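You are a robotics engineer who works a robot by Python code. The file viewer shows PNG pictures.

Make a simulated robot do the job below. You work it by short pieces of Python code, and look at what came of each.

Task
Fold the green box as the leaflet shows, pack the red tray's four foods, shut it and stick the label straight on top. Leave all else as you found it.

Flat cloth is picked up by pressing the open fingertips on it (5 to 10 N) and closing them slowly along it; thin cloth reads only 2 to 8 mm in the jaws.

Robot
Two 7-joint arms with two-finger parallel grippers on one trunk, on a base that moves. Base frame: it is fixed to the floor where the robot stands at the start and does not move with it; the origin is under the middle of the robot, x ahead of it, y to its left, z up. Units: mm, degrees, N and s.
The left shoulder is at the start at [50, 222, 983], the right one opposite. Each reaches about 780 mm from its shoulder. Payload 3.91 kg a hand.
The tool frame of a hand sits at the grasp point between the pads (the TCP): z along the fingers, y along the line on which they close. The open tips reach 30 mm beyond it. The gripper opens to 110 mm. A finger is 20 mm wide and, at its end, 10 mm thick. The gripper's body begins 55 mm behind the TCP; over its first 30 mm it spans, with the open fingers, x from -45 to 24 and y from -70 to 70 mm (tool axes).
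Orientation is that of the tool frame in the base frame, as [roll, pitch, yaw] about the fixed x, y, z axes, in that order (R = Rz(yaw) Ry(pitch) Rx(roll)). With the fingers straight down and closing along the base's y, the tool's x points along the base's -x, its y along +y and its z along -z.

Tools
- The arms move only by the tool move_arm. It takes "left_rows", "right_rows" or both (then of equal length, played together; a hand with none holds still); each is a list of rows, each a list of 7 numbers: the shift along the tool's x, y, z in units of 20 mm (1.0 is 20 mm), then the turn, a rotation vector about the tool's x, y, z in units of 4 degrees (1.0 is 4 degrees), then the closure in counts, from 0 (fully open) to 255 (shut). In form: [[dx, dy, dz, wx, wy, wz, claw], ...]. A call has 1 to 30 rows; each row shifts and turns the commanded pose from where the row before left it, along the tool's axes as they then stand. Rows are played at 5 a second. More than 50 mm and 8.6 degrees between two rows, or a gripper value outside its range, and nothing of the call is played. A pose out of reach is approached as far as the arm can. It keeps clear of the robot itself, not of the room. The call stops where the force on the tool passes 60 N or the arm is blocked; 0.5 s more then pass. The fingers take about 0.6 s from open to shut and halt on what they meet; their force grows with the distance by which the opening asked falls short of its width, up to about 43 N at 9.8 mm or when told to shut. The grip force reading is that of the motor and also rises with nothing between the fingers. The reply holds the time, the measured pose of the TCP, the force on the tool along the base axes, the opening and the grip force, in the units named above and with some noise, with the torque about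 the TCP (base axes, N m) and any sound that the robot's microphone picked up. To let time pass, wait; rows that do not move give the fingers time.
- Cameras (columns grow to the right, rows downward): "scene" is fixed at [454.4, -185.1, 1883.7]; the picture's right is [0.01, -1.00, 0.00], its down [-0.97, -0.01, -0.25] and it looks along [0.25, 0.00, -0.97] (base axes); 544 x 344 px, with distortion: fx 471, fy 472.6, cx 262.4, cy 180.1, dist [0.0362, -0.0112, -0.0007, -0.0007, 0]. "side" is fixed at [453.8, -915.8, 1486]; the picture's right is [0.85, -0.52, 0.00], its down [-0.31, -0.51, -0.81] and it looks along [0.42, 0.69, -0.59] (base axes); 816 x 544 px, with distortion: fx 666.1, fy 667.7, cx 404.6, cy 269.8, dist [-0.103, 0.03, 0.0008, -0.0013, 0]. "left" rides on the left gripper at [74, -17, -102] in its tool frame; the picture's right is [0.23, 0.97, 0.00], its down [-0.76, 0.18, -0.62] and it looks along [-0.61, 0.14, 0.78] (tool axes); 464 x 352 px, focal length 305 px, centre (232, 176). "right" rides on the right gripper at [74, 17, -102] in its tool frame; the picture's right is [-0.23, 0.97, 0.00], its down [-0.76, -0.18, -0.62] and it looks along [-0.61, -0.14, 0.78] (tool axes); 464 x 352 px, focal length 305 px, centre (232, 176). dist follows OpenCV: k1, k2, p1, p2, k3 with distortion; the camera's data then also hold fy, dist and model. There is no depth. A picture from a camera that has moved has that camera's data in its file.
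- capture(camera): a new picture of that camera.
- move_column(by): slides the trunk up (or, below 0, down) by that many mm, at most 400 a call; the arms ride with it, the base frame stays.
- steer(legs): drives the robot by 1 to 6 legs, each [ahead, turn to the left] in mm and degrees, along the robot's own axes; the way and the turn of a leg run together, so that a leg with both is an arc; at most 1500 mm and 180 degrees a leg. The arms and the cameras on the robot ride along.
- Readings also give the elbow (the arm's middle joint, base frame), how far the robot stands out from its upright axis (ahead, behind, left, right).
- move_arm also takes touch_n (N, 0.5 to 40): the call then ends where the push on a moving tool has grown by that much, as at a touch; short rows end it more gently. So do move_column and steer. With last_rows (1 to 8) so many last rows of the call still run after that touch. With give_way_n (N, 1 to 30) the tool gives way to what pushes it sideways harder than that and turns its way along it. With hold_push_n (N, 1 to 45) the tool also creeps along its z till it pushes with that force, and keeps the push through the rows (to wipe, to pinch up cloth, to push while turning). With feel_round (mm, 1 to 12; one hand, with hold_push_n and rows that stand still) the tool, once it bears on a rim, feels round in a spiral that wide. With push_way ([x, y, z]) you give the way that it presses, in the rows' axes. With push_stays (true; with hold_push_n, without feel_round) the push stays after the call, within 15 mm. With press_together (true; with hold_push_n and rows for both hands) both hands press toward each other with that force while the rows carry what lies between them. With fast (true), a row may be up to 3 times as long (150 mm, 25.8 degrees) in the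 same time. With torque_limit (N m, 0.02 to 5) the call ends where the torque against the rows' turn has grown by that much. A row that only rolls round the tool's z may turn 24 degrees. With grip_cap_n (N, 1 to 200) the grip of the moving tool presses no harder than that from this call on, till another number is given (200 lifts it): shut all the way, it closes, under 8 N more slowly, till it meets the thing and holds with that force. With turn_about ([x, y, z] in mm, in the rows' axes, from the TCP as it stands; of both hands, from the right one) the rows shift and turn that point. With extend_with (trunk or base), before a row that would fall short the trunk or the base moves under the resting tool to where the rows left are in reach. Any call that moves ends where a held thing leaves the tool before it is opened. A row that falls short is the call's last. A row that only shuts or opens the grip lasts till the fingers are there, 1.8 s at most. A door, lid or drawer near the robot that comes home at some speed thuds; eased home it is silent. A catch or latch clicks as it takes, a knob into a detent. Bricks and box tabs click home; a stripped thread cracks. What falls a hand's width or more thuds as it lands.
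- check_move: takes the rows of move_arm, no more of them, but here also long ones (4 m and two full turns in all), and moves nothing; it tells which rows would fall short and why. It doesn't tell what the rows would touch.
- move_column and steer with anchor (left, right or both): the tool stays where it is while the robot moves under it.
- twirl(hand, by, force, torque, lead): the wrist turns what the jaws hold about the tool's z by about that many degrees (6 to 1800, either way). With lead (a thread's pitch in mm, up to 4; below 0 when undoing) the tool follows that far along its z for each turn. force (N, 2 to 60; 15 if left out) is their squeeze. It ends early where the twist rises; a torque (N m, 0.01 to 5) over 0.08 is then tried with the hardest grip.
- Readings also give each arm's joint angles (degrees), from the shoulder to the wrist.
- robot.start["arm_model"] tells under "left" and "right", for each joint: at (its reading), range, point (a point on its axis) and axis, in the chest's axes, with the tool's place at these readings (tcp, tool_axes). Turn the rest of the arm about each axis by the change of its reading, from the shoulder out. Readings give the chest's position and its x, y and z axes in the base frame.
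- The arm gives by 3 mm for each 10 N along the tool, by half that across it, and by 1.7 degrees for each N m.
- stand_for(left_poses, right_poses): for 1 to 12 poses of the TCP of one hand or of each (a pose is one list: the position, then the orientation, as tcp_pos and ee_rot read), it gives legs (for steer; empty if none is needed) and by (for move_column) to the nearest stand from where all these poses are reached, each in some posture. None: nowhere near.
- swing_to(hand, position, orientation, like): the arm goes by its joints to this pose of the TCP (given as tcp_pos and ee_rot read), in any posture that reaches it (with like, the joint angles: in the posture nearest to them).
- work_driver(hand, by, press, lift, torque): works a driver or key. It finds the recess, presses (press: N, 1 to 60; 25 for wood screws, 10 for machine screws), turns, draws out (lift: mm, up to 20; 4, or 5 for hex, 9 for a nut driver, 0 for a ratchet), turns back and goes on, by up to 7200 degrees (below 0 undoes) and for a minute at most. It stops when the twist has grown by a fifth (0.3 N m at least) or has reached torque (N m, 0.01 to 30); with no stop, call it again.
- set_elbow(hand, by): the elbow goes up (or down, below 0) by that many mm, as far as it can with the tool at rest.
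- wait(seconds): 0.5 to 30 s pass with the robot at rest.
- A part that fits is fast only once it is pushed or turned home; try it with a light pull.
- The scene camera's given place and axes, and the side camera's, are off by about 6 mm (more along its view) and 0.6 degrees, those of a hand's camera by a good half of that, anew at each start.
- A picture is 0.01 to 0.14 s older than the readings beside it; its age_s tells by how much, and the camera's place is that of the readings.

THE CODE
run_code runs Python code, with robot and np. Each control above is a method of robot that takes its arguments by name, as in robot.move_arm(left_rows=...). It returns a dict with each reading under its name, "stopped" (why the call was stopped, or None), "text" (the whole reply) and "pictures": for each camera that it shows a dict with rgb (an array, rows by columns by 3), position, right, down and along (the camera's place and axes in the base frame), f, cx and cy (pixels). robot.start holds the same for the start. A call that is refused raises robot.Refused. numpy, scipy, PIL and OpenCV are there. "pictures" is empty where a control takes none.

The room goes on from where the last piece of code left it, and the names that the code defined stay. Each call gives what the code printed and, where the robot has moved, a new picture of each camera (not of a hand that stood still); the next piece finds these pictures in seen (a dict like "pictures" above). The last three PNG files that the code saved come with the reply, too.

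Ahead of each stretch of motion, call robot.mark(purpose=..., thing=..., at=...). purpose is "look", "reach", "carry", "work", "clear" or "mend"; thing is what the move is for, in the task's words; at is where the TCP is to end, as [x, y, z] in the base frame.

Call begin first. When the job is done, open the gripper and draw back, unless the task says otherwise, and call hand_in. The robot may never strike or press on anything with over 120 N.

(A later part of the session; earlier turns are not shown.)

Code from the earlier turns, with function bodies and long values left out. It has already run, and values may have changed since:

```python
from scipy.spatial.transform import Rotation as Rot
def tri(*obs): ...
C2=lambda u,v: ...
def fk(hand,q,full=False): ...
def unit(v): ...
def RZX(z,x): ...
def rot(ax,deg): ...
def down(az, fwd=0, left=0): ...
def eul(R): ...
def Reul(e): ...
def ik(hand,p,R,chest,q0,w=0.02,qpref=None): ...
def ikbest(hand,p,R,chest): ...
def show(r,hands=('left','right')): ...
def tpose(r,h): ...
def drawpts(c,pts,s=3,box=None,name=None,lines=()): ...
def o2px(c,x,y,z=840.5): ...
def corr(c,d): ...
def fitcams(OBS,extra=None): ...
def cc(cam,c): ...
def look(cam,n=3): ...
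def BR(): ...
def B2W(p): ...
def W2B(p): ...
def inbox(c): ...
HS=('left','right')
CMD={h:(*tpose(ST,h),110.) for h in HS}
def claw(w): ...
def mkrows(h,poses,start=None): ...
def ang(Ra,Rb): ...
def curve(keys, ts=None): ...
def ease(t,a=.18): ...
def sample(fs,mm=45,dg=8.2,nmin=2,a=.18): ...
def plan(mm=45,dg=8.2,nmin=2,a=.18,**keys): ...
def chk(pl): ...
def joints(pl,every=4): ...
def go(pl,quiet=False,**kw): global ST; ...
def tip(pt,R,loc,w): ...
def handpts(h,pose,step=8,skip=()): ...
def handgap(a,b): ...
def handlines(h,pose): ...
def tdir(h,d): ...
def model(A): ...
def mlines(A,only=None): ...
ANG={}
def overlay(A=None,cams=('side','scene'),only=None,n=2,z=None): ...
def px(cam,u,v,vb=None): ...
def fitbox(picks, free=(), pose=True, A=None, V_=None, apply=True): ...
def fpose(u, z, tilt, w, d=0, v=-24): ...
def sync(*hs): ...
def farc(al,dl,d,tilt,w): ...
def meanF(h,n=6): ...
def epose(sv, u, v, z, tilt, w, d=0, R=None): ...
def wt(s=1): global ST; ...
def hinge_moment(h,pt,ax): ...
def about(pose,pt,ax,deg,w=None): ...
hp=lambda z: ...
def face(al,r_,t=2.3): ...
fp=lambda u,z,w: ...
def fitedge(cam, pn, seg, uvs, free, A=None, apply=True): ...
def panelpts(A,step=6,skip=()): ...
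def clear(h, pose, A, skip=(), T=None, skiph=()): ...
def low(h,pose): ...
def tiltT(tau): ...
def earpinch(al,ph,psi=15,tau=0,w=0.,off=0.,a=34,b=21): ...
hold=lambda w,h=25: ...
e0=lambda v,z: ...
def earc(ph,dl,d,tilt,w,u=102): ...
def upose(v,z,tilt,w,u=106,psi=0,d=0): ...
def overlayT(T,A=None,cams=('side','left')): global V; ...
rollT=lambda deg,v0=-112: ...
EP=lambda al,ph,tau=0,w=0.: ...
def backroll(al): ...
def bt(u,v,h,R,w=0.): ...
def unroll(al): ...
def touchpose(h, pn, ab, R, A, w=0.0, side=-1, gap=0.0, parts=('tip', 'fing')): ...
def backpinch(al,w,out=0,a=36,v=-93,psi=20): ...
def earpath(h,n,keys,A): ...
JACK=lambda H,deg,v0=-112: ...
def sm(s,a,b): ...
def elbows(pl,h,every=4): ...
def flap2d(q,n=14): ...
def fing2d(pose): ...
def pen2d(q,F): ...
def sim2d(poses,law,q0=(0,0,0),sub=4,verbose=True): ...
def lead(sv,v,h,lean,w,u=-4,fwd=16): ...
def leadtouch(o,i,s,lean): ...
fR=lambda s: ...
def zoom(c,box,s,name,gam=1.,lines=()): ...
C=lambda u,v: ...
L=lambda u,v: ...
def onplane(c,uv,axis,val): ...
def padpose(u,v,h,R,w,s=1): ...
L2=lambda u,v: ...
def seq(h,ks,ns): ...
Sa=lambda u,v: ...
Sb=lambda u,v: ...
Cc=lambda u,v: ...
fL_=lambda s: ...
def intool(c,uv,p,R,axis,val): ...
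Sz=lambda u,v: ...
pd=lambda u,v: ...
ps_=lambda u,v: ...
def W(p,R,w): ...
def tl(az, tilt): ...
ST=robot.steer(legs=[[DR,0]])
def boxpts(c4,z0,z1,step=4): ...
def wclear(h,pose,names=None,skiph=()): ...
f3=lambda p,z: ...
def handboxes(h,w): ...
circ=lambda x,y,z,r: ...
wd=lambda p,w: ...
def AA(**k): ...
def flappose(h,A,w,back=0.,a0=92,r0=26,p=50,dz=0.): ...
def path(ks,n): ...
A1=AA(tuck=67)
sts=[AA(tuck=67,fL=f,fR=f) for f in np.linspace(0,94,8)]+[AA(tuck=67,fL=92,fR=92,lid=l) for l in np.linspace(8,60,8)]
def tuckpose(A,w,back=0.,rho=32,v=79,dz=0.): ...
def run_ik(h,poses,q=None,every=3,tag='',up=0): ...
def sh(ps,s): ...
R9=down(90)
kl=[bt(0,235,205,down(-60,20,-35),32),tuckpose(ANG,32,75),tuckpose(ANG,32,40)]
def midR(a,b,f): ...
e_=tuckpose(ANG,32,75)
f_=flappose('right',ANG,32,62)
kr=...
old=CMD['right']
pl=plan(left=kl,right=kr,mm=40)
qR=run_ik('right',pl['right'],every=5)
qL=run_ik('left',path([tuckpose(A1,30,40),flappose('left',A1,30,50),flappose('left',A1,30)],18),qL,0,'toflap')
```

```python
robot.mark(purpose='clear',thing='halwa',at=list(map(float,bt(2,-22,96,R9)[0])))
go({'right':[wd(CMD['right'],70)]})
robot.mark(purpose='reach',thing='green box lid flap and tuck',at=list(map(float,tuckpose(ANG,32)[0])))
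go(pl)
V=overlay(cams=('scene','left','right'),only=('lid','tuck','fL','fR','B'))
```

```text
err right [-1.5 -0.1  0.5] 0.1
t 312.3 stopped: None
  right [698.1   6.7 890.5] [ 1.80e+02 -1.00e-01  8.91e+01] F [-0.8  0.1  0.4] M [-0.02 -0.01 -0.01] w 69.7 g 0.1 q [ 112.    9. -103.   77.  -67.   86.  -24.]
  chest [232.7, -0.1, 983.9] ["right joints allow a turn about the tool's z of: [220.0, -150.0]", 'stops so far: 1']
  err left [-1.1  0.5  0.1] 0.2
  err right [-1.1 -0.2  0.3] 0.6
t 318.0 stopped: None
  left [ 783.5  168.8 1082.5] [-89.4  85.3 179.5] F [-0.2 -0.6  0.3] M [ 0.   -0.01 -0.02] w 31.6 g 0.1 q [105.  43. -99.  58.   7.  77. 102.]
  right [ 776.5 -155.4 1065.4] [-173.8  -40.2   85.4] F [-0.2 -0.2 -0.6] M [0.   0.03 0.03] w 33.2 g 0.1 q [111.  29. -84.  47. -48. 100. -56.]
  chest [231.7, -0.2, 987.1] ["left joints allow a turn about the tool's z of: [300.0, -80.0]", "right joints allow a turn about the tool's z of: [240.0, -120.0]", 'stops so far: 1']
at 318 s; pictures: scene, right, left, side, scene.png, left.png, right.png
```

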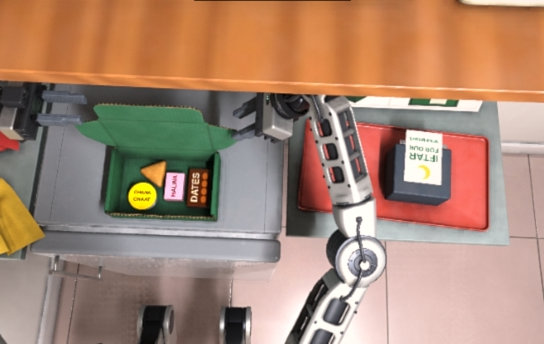

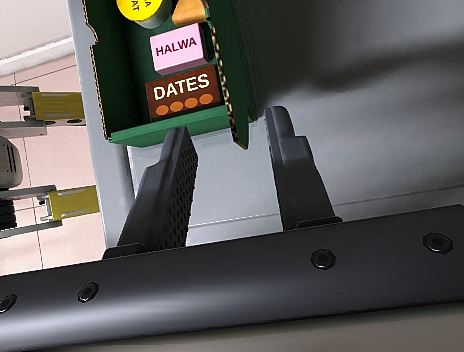

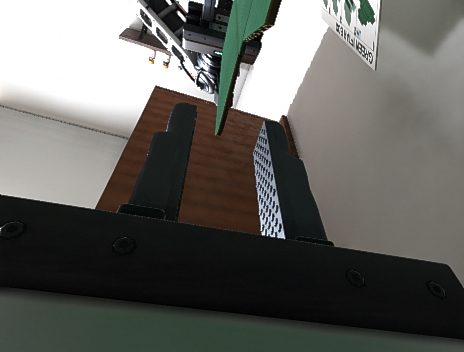

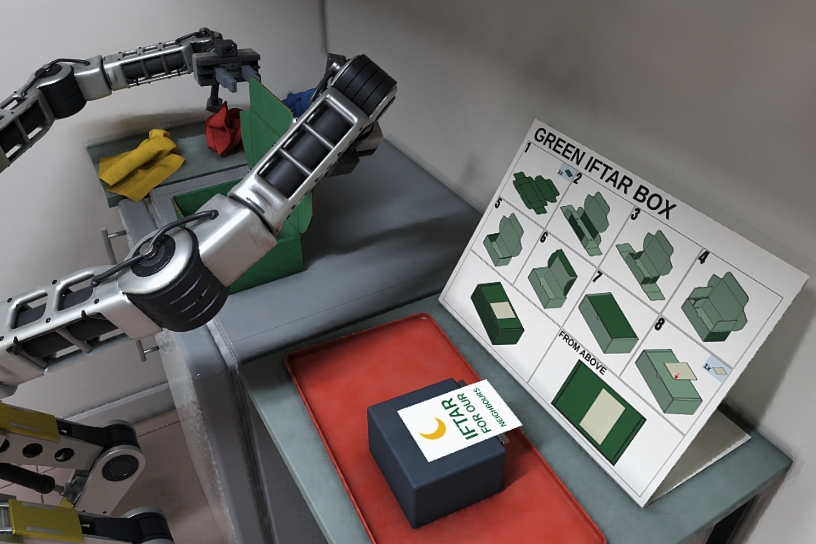

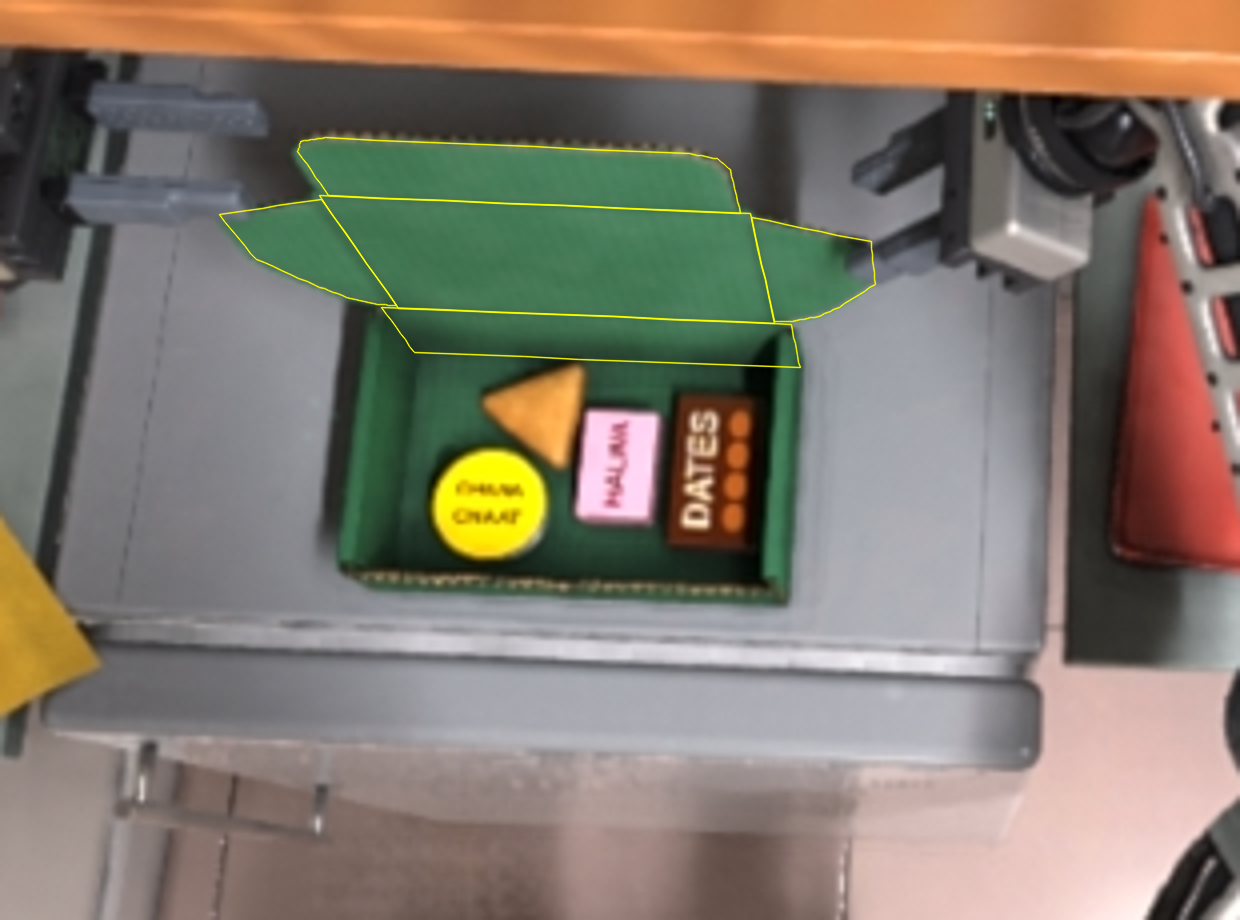

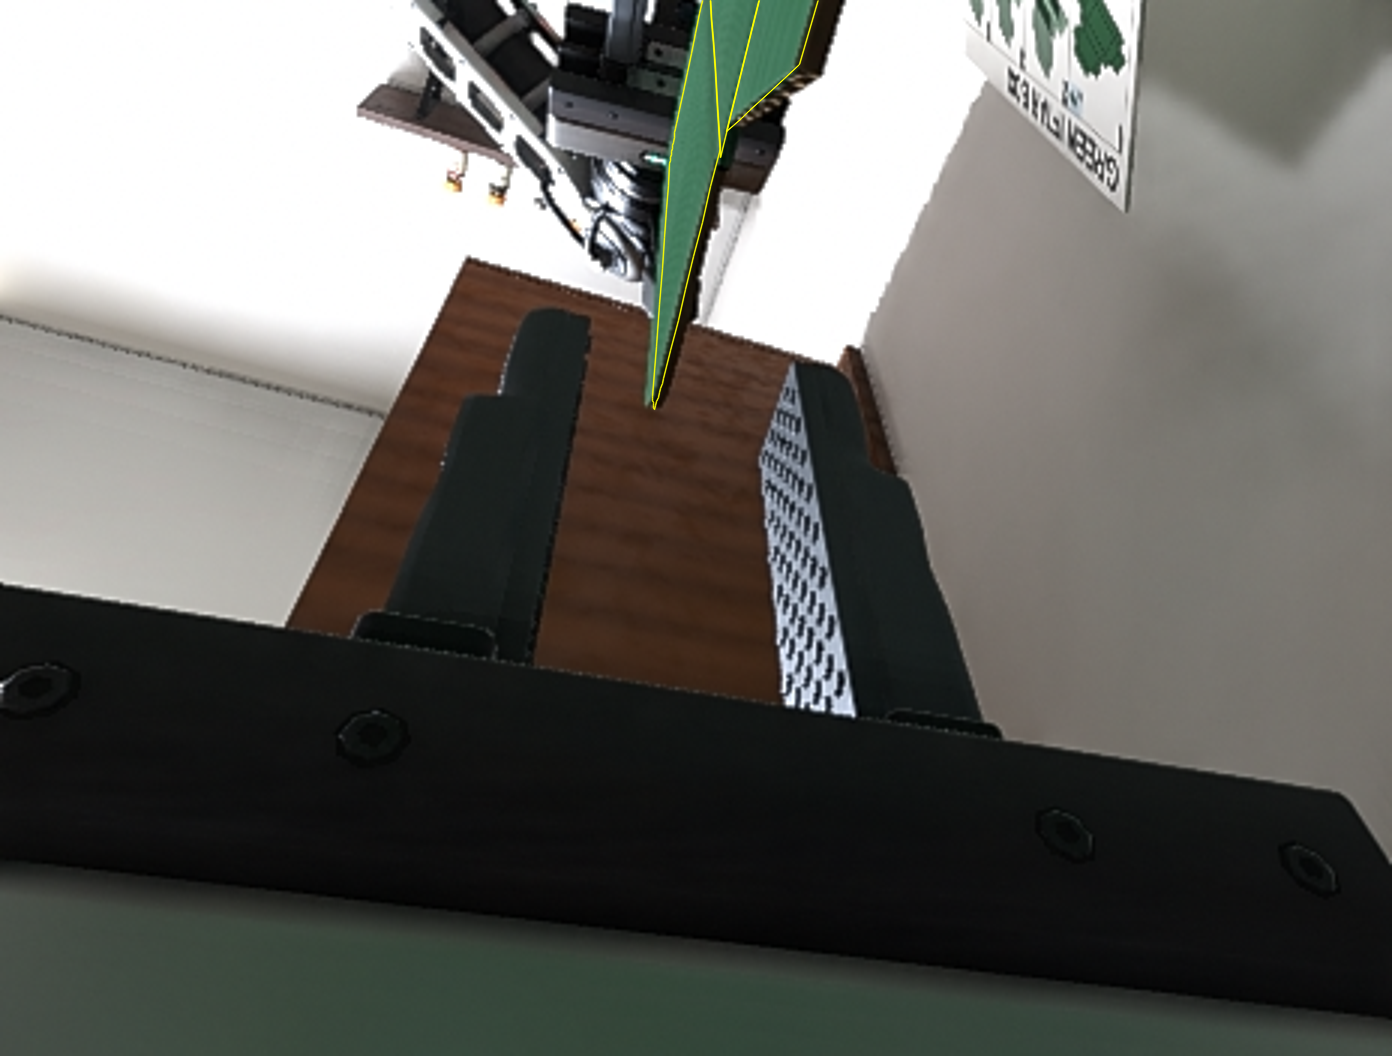

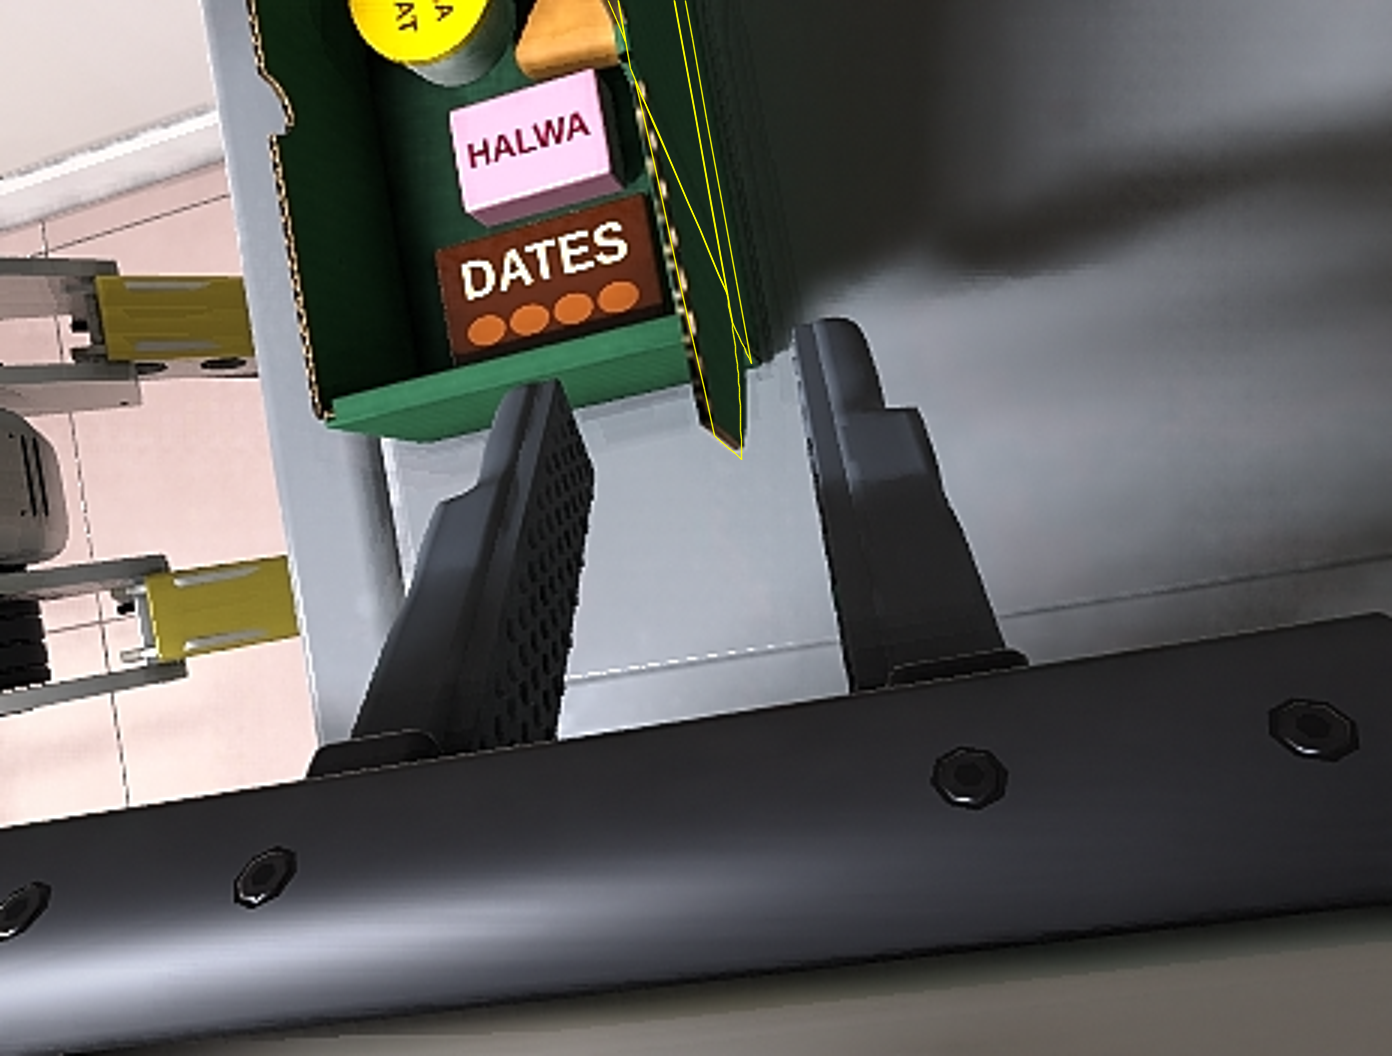

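```python
go(plan(left=[tuckpose(ANG,26,0,dz=-1)],right=[flappose('right',ANG,26,0,dz=-.5)],mm=16))
assert max(np.linalg.norm(ST[h+'_wrist_force']) for h in HS)<3
go({'left':[tuckpose(ANG,0,0,dz=-1)],'right':[flappose('right',ANG,0,0,dz=-.5)]},grip_cap_n=36)
robot.mark(purpose='work',thing='green box tuck',at=list(map(float,tuckpose(AA(tuck=128),0)[0])))
pl={'left':[tuckpose(AA(tuck=f),0,dz=-1*(1-f/70)) for f in np.linspace(0,70,10)[1:]]}; chk(pl)
go(pl); show(ST,('right',))
V=overlay(AA(tuck=70),cams=('scene','left','right'),only=('lid','tuck','fL','fR','B','F'))
```

```text
err left [-0.8 -1.5  0.3] 0.2
  err right [-2.1  0.   0.7] 0.2
t 319.6 stopped: None
  left [ 784.1  126.8 1082.6] [-89.4  85.3 179.5] F [-0.7  0.   0.5] M [-0.02  0.02 -0.03] w 26.3 g 0.1 q [105.  41. -98.  62.   7.  70. 102.]
  right [ 773.8 -126.8 1032.2] [-173.9  -40.    85. ] F [ 0.1 -0.5 -0.2] M [ 0.03 -0.02  0.01] w 27.5 g 0.0 q [108.  30. -84.  56. -49.  92. -52.]
  chest [231.7, -0.2, 987.1] ["left joints allow a turn about the tool's z of: [300.0, -80.0]", "right joints allow a turn about the tool's z of: [240.0, -120.0]", 'stops so far: 1']
  err left [-0.8 -1.8  0.3] 0.3
  err right [-1.6 -0.2  0.5] 0.2
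t 320.8 stopped: None
  left [ 784.1  126.5 1082.6] [-89.6  85.3 179.2] F [-0.2 -0.6 -0.9] M [-0.01  0.    0.01] w 1.8 g 43.2 q [105.  41. -98.  62.   7.  70. 102.]
  right [ 774.3 -127.  1032. ] [-174.1  -39.9   85. ] F [1.4 0.3 0.1] M [-0.01 -0.07 -0.03] w 1.9 g 42.7 q [108.  30. -84.  56. -49.  92. -52.]
  chest [231.8, -0.2, 987.1] ["left joints allow a turn about the tool's z of: [300.0, -80.0]", "right joints allow a turn about the tool's z of: [240.0, -120.0]", 'stops so far: 1']
9 rows: every row is in reach
  err left [-0.6 -0.6 -0.8] 0.4
t 323.0 stopped: None
  left [ 751.   128.3 1064. ] [90.1 24.9 -1.1] F [ 0.3  1.2 -0.2] M [-0.04  0.22 -0.04] w 1.8 g 43.5 q [ 96.  48. -85.  75.  -4.  64.  37.]
  chest [233.4, -0.2, 985.9] ["left joints allow a turn about the tool's z of: [240.0, -160.0]", 'stops so far: 1']
t 323.0 stopped: None
  right [ 774.3 -127.6 1032.9] [-174.6  -40.    85.4] F [ 1.3 -0.1  0.2] M [ 0.03 -0.23 -0.02] w 1.9 g 43.0 q [110.  30. -87.  56. -47.  91. -53.]
  chest [233.4, -0.2, 985.9] ["left joints allow a turn about the tool's z of: [240.0, -160.0]", 'stops so far: 1']
at 323 s; pictures: scene, right, left, side, scene.png, left.png, right.png
```

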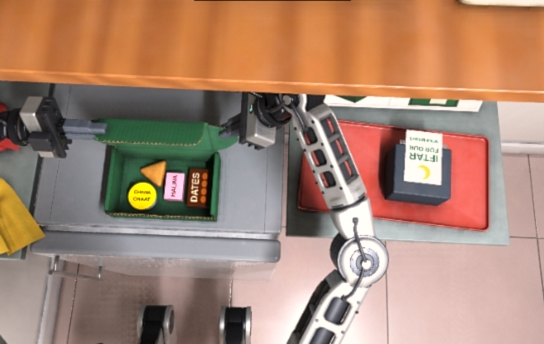

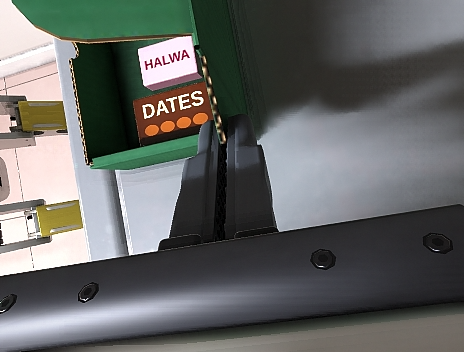

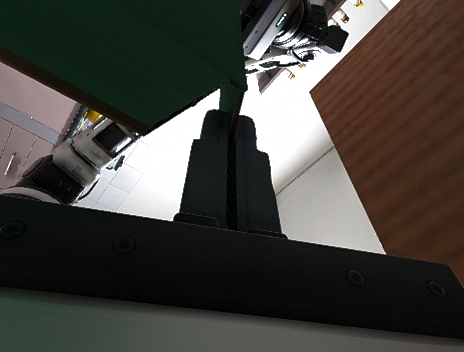

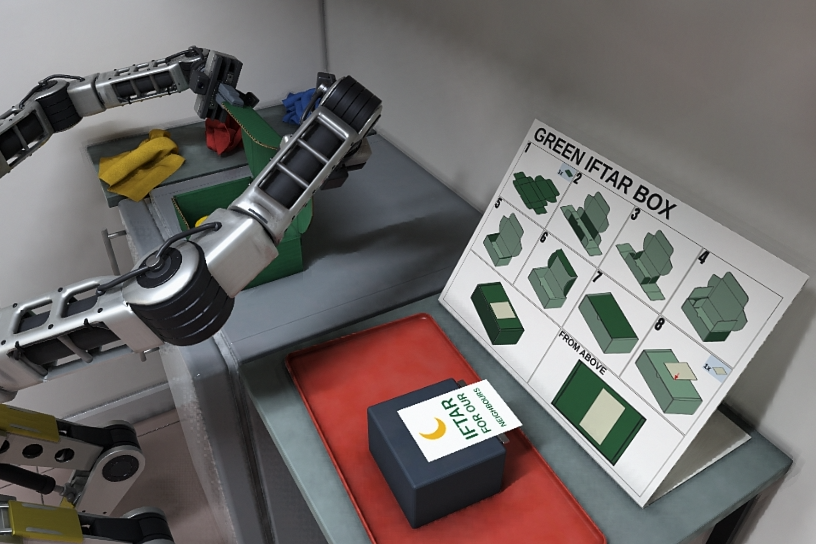

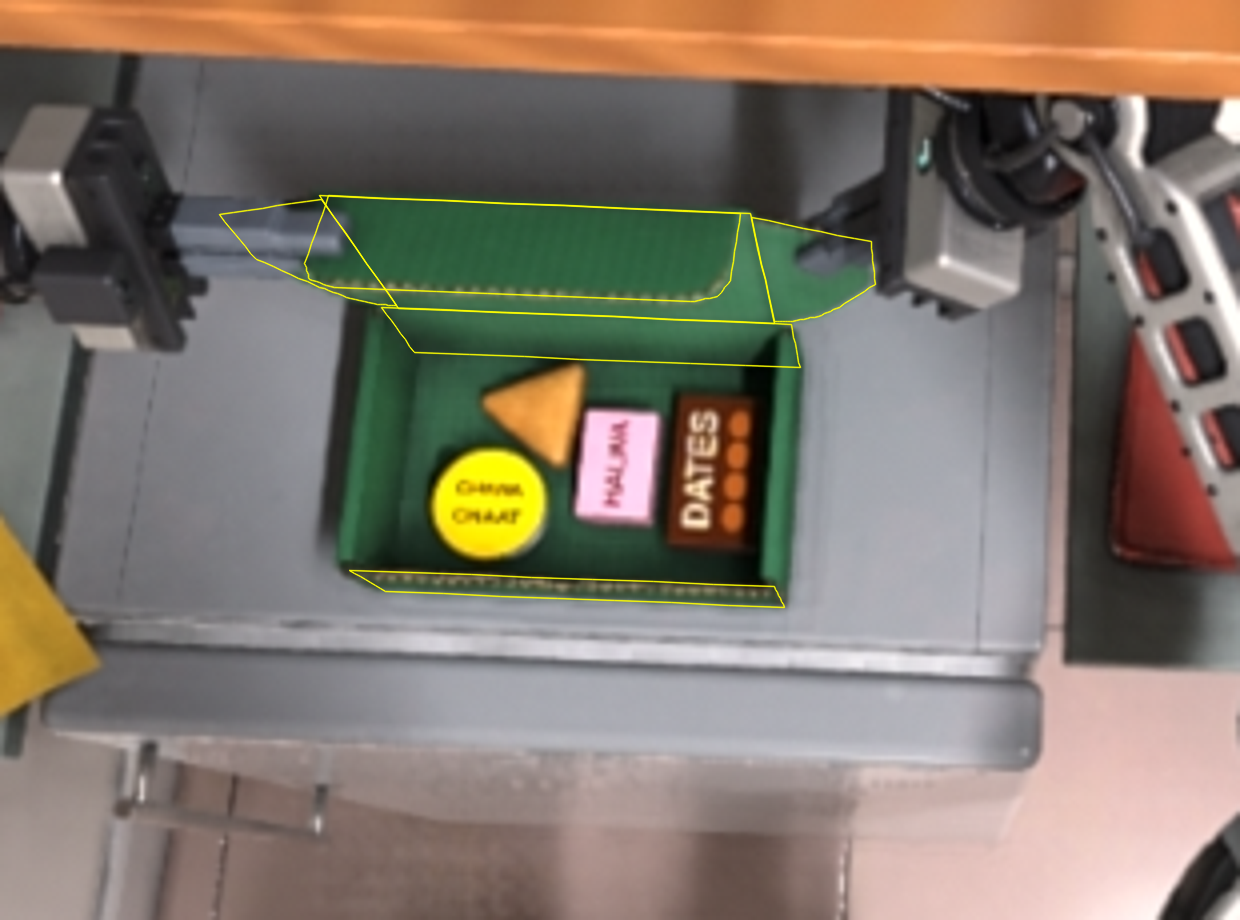

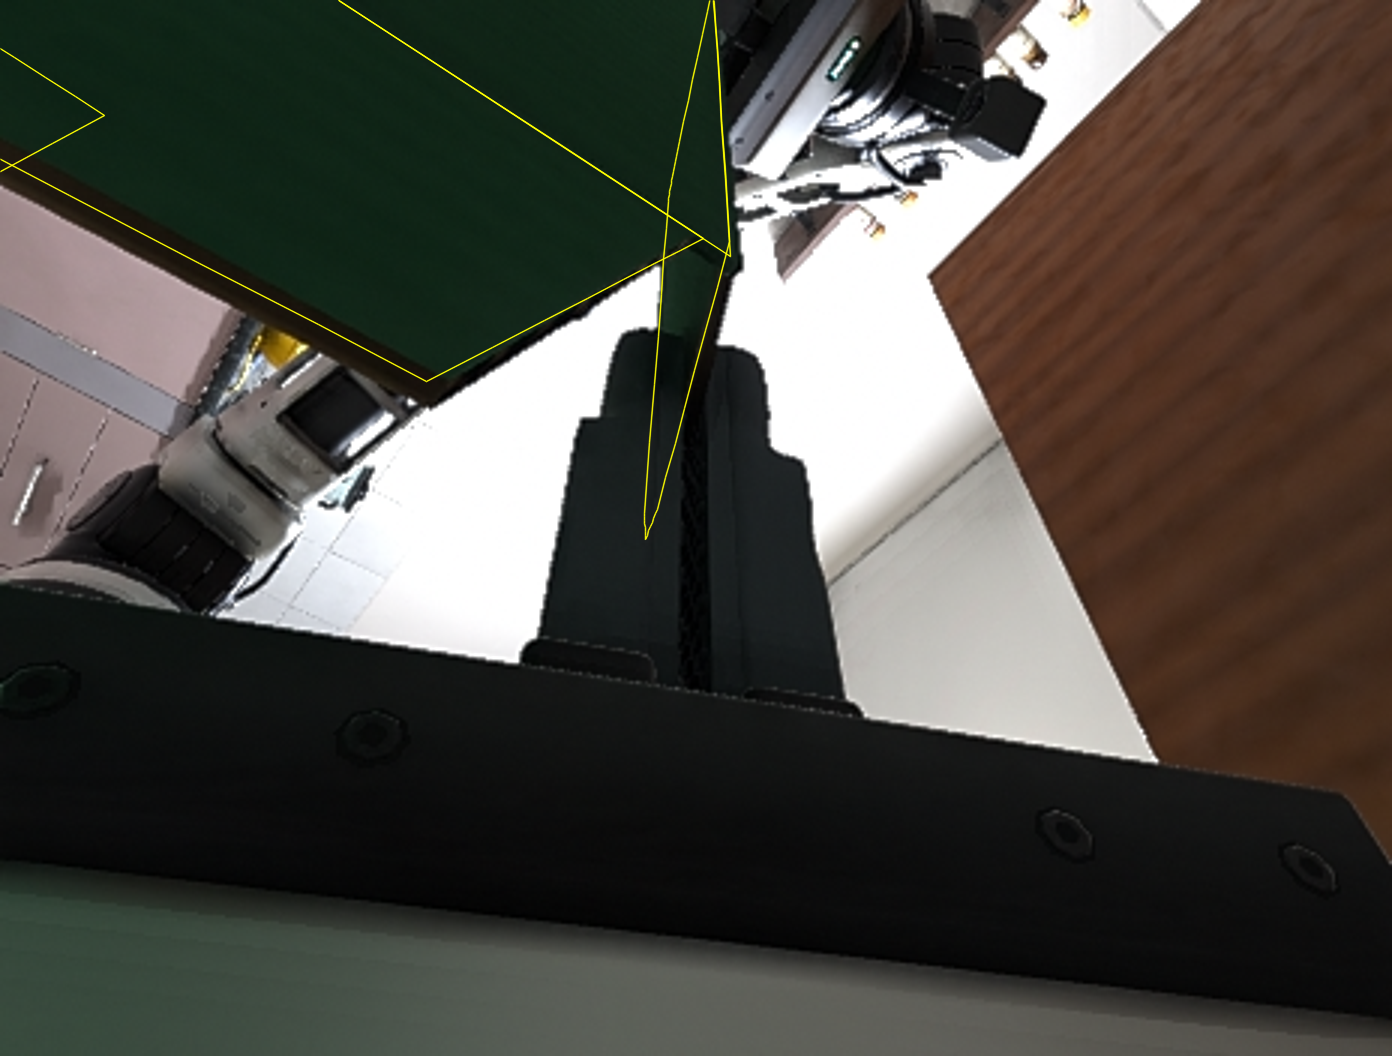

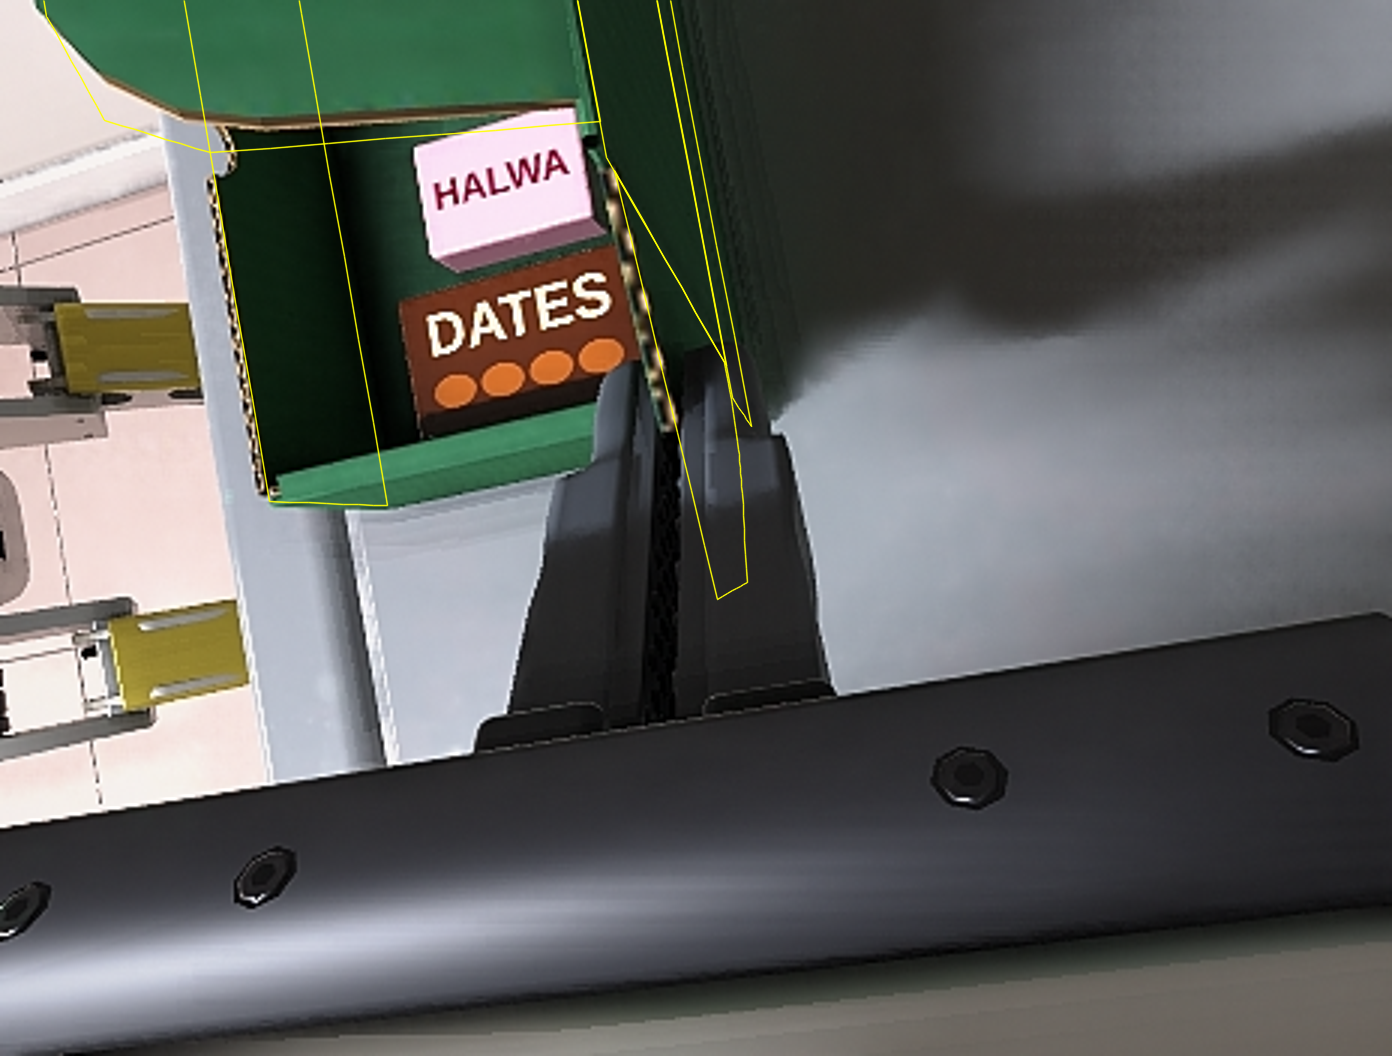

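```python
pl={'left':[tuckpose(AA(tuck=f),0) for f in list(np.linspace(70,128,9)[1:])+[128]*3]}; chk(pl)
go(pl); show(ST,('right',))
assert not ST['stopped']
robot.mark(purpose='clear',thing='green box tuck',at=list(map(float,tuckpose(AA(tuck=70),28,38)[0])))
go({'left':[tuckpose(AA(tuck=f),0) for f in np.linspace(128,74,8)[1:]]})
go({'left':[tuckpose(AA(tuck=73),26),tuckpose(AA(tuck=72),30,14),tuckpose(AA(tuck=70),30,38)]})
V=overlay(AA(tuck=70),cams=('scene','left','right'),only=('lid','tuck','fL','fR','B','F'))
```

```text
11 rows: every row is in reach
  err left [-0.5  0.  -0.9] 0.4
t 325.3 stopped: None
  left [ 752.6  128.9 1032.9] [ 90.4 -33.2  -1.2] F [ 0.8 -1.   0.7] M [0.06 0.21 0.04] w 1.8 g 43.0 q [ 85.  48. -72.  76. -13.  64. -19.]
  chest [232.5, 0.1, 987.1] ["left joints allow a turn about the tool's z of: [170.0, -220.0]", 'stops so far: 1']
t 325.3 stopped: None
  right [ 774.1 -127.5 1033. ] [-174.4  -40.1   85.3] F [-0.1  0.6  0.8] M [ 0.15 -0.23 -0.04] w 1.9 g 42.6 q [109.  30. -87.  56. -46.  91. -53.]
  chest [232.5, 0.1, 987.1] ["left joints allow a turn about the tool's z of: [170.0, -220.0]", 'stops so far: 1']
  err left [ 0.3 -0.4  1.6] 0.3
t 327.2 stopped: None
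  left [ 751.   128.5 1064.3] [90.2 20.7 -1. ] F [-0.3  0.3  0. ] M [ 0.06  0.13 -0.03] w 1.8 g 43.1 q [ 97.  48. -85.  76.  -4.  64.  33.]
  chest [232.3, -0.1, 982.0] ["left joints allow a turn about the tool's z of: [230.0, -160.0]", 'stops so far: 1']
  err left [-1.7  0.9  1.9] 0.2
t 328.3 stopped: None
  left [ 750.6  167.8 1066.7] [89.9 24.4 -1. ] F [-0.4  0.4 -0.4] M [-0.02 -0.01  0.01] w 30.3 g 0.2 q [ 97.  51. -85.  72.  -3.  70.  36.]
  chest [232.2, -0.1, 982.2] ["left joints allow a turn about the tool's z of: [230.0, -150.0]", 'stops so far: 1']
at 328 s; pictures: scene, left, side, scene.png, left.png, right.png
```

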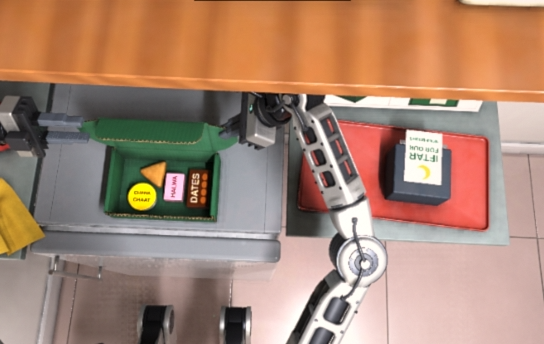

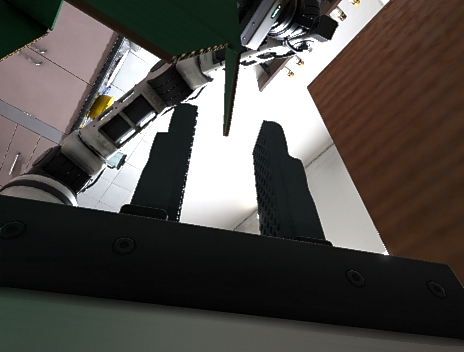

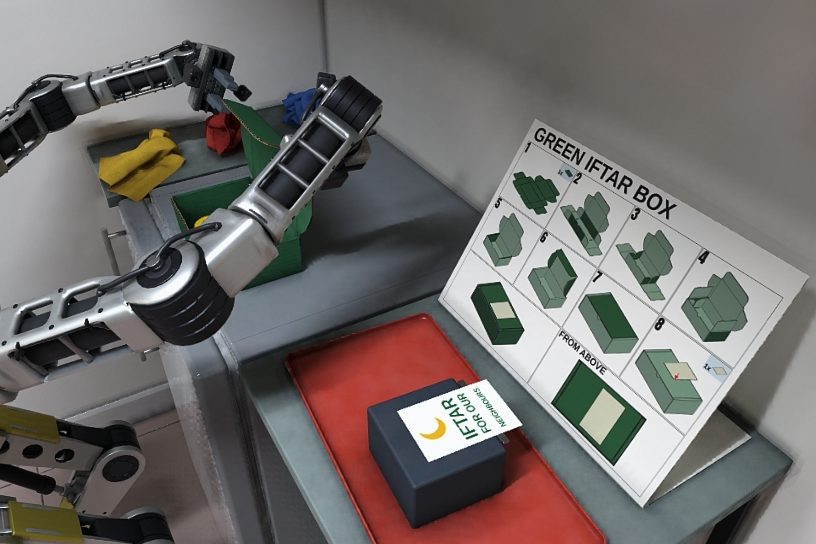

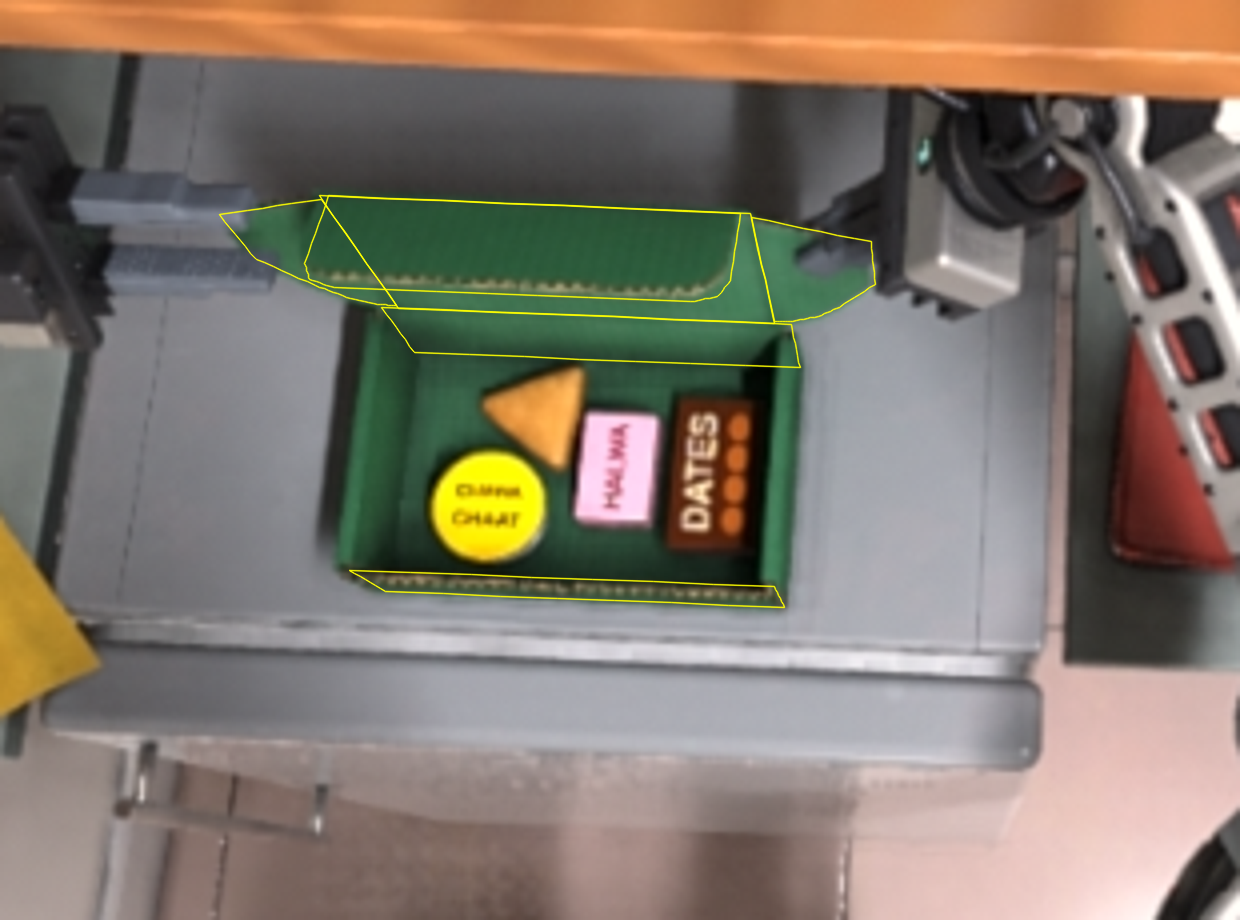

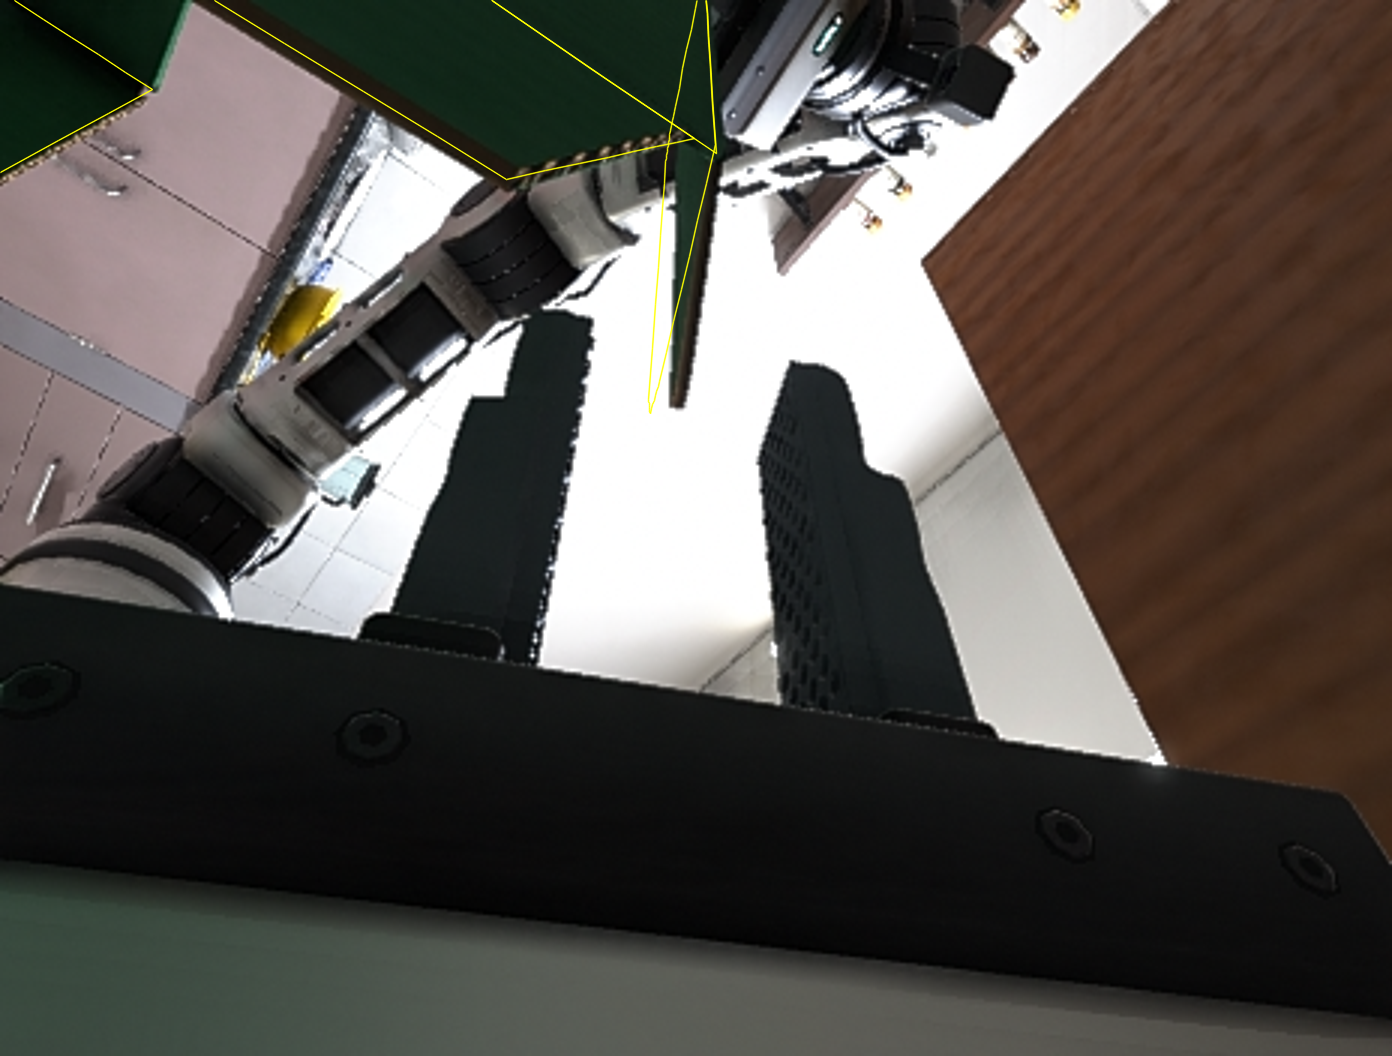

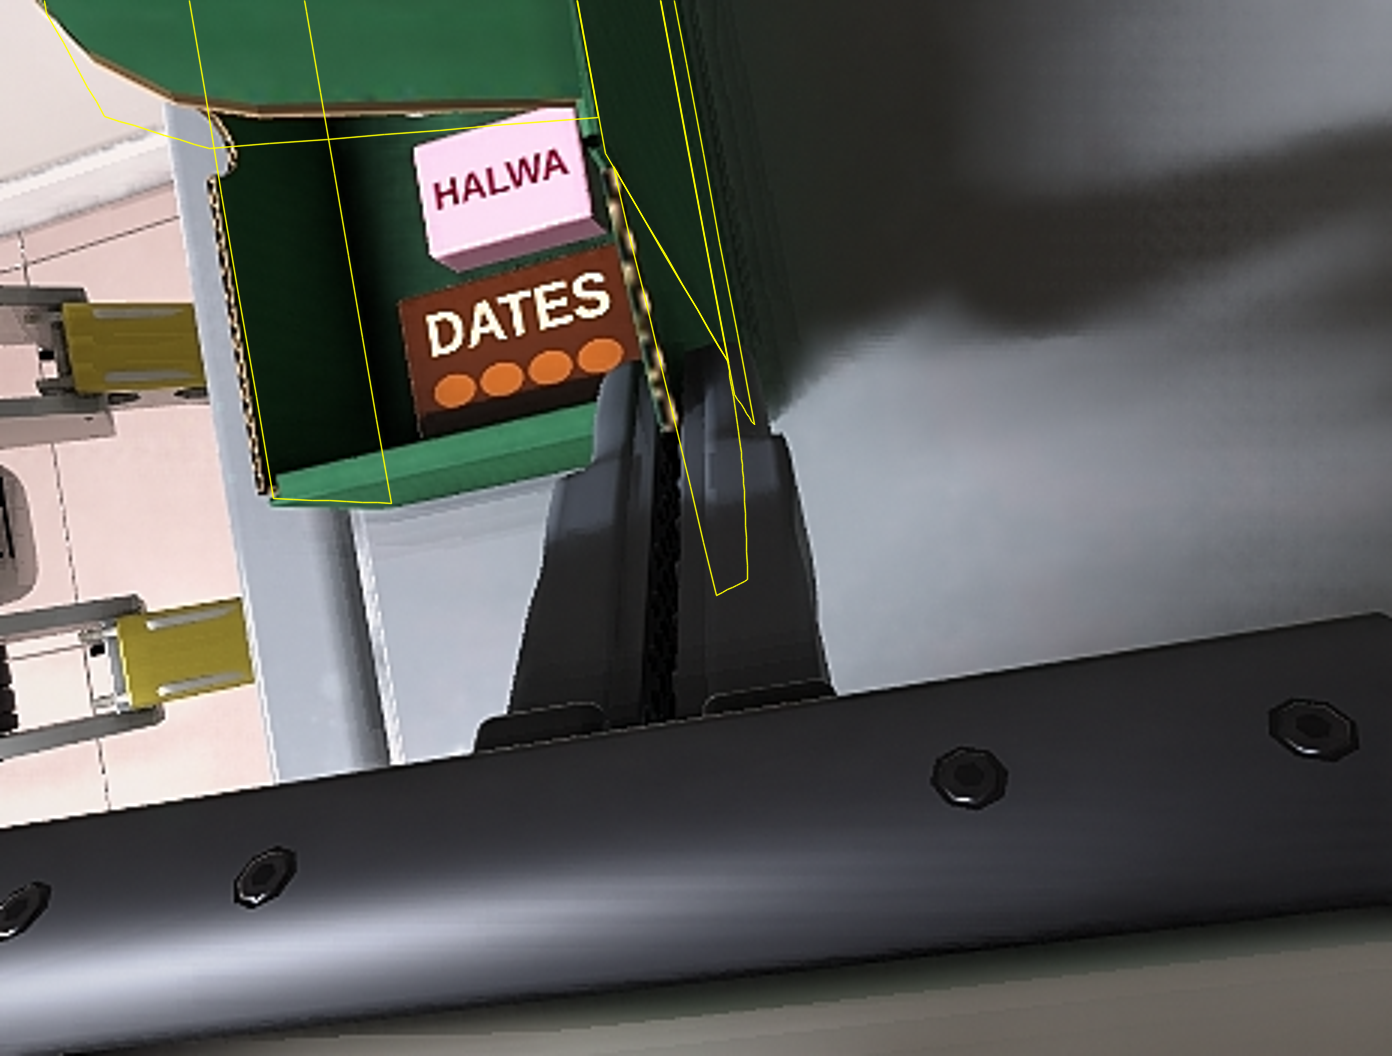

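```python
ANG['tuck']=65
e_=flappose('left',ANG,30,50,dz=.5)
kl=[bt(58,146,208,midR(CMD['left'][1],e_[1],.5),30),bt(76,160,198,midR(CMD['left'][1],e_[1],.9),30),flappose('left',ANG,30,42,dz=.5),flappose('left',ANG,28,20,dz=.5)]
pl=plan(left=kl,mm=25); chk(pl)
print(min(clear('left',p,ANG)[0] for p in pl['left'])); q=run_ik('left',pl['left'],every=4)
```

```text
21 rows: every row is in reach
(11.7, 'fL', 'tip')
 left 0 el [ 486.  438. 1009.] wr [ 757.  357. 1066.] [ 97.  50. -85.  71.  -3.  71.  36.] 0.0
 left 4 el [ 512.  408. 1021.] wr [ 788.  364. 1093.] [ 99.  42. -83.  55.  -9.  89.  20.] 0.0
 left 8 el [ 539.  360. 1048.] wr [ 814.  361. 1134.] [104.  31. -83.  35. -19. 108.  -4.] 0.0
 left 11 el [ 541.  327. 1088.] wr [ 818.  352. 1163.] [ 114.   24. -116.   25.   -2.  114.  -32.] 2.0
 left 12 el [ 539.  322. 1096.] wr [ 816.  349. 1172.] [ 116.   23. -122.   24.   -0.  114.  -40.] 3.7
 left 13 el [ 538.  317. 1103.] wr [ 814.  344. 1182.] [ 118.   22. -126.   24.   -0.  114.  -47.] 4.1
 left 14 el [ 538.  311. 1108.] wr [ 813.  340. 1191.] [ 119.   20. -130.   22.   -0.  114.  -55.] 3.1
 left 16 el [ 533.  307. 1120.] wr [ 807.  330. 1208.] [ 121.   19. -134.   24.   -3.  111.  -68.] 0.0
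 left 20 el [ 513.  329. 1139.] wr [ 795.  300. 1192.] [ 127.   24. -134.   43.   -8.   95.  -76.] 0.0
at 328 s; pictures: scene, side
```

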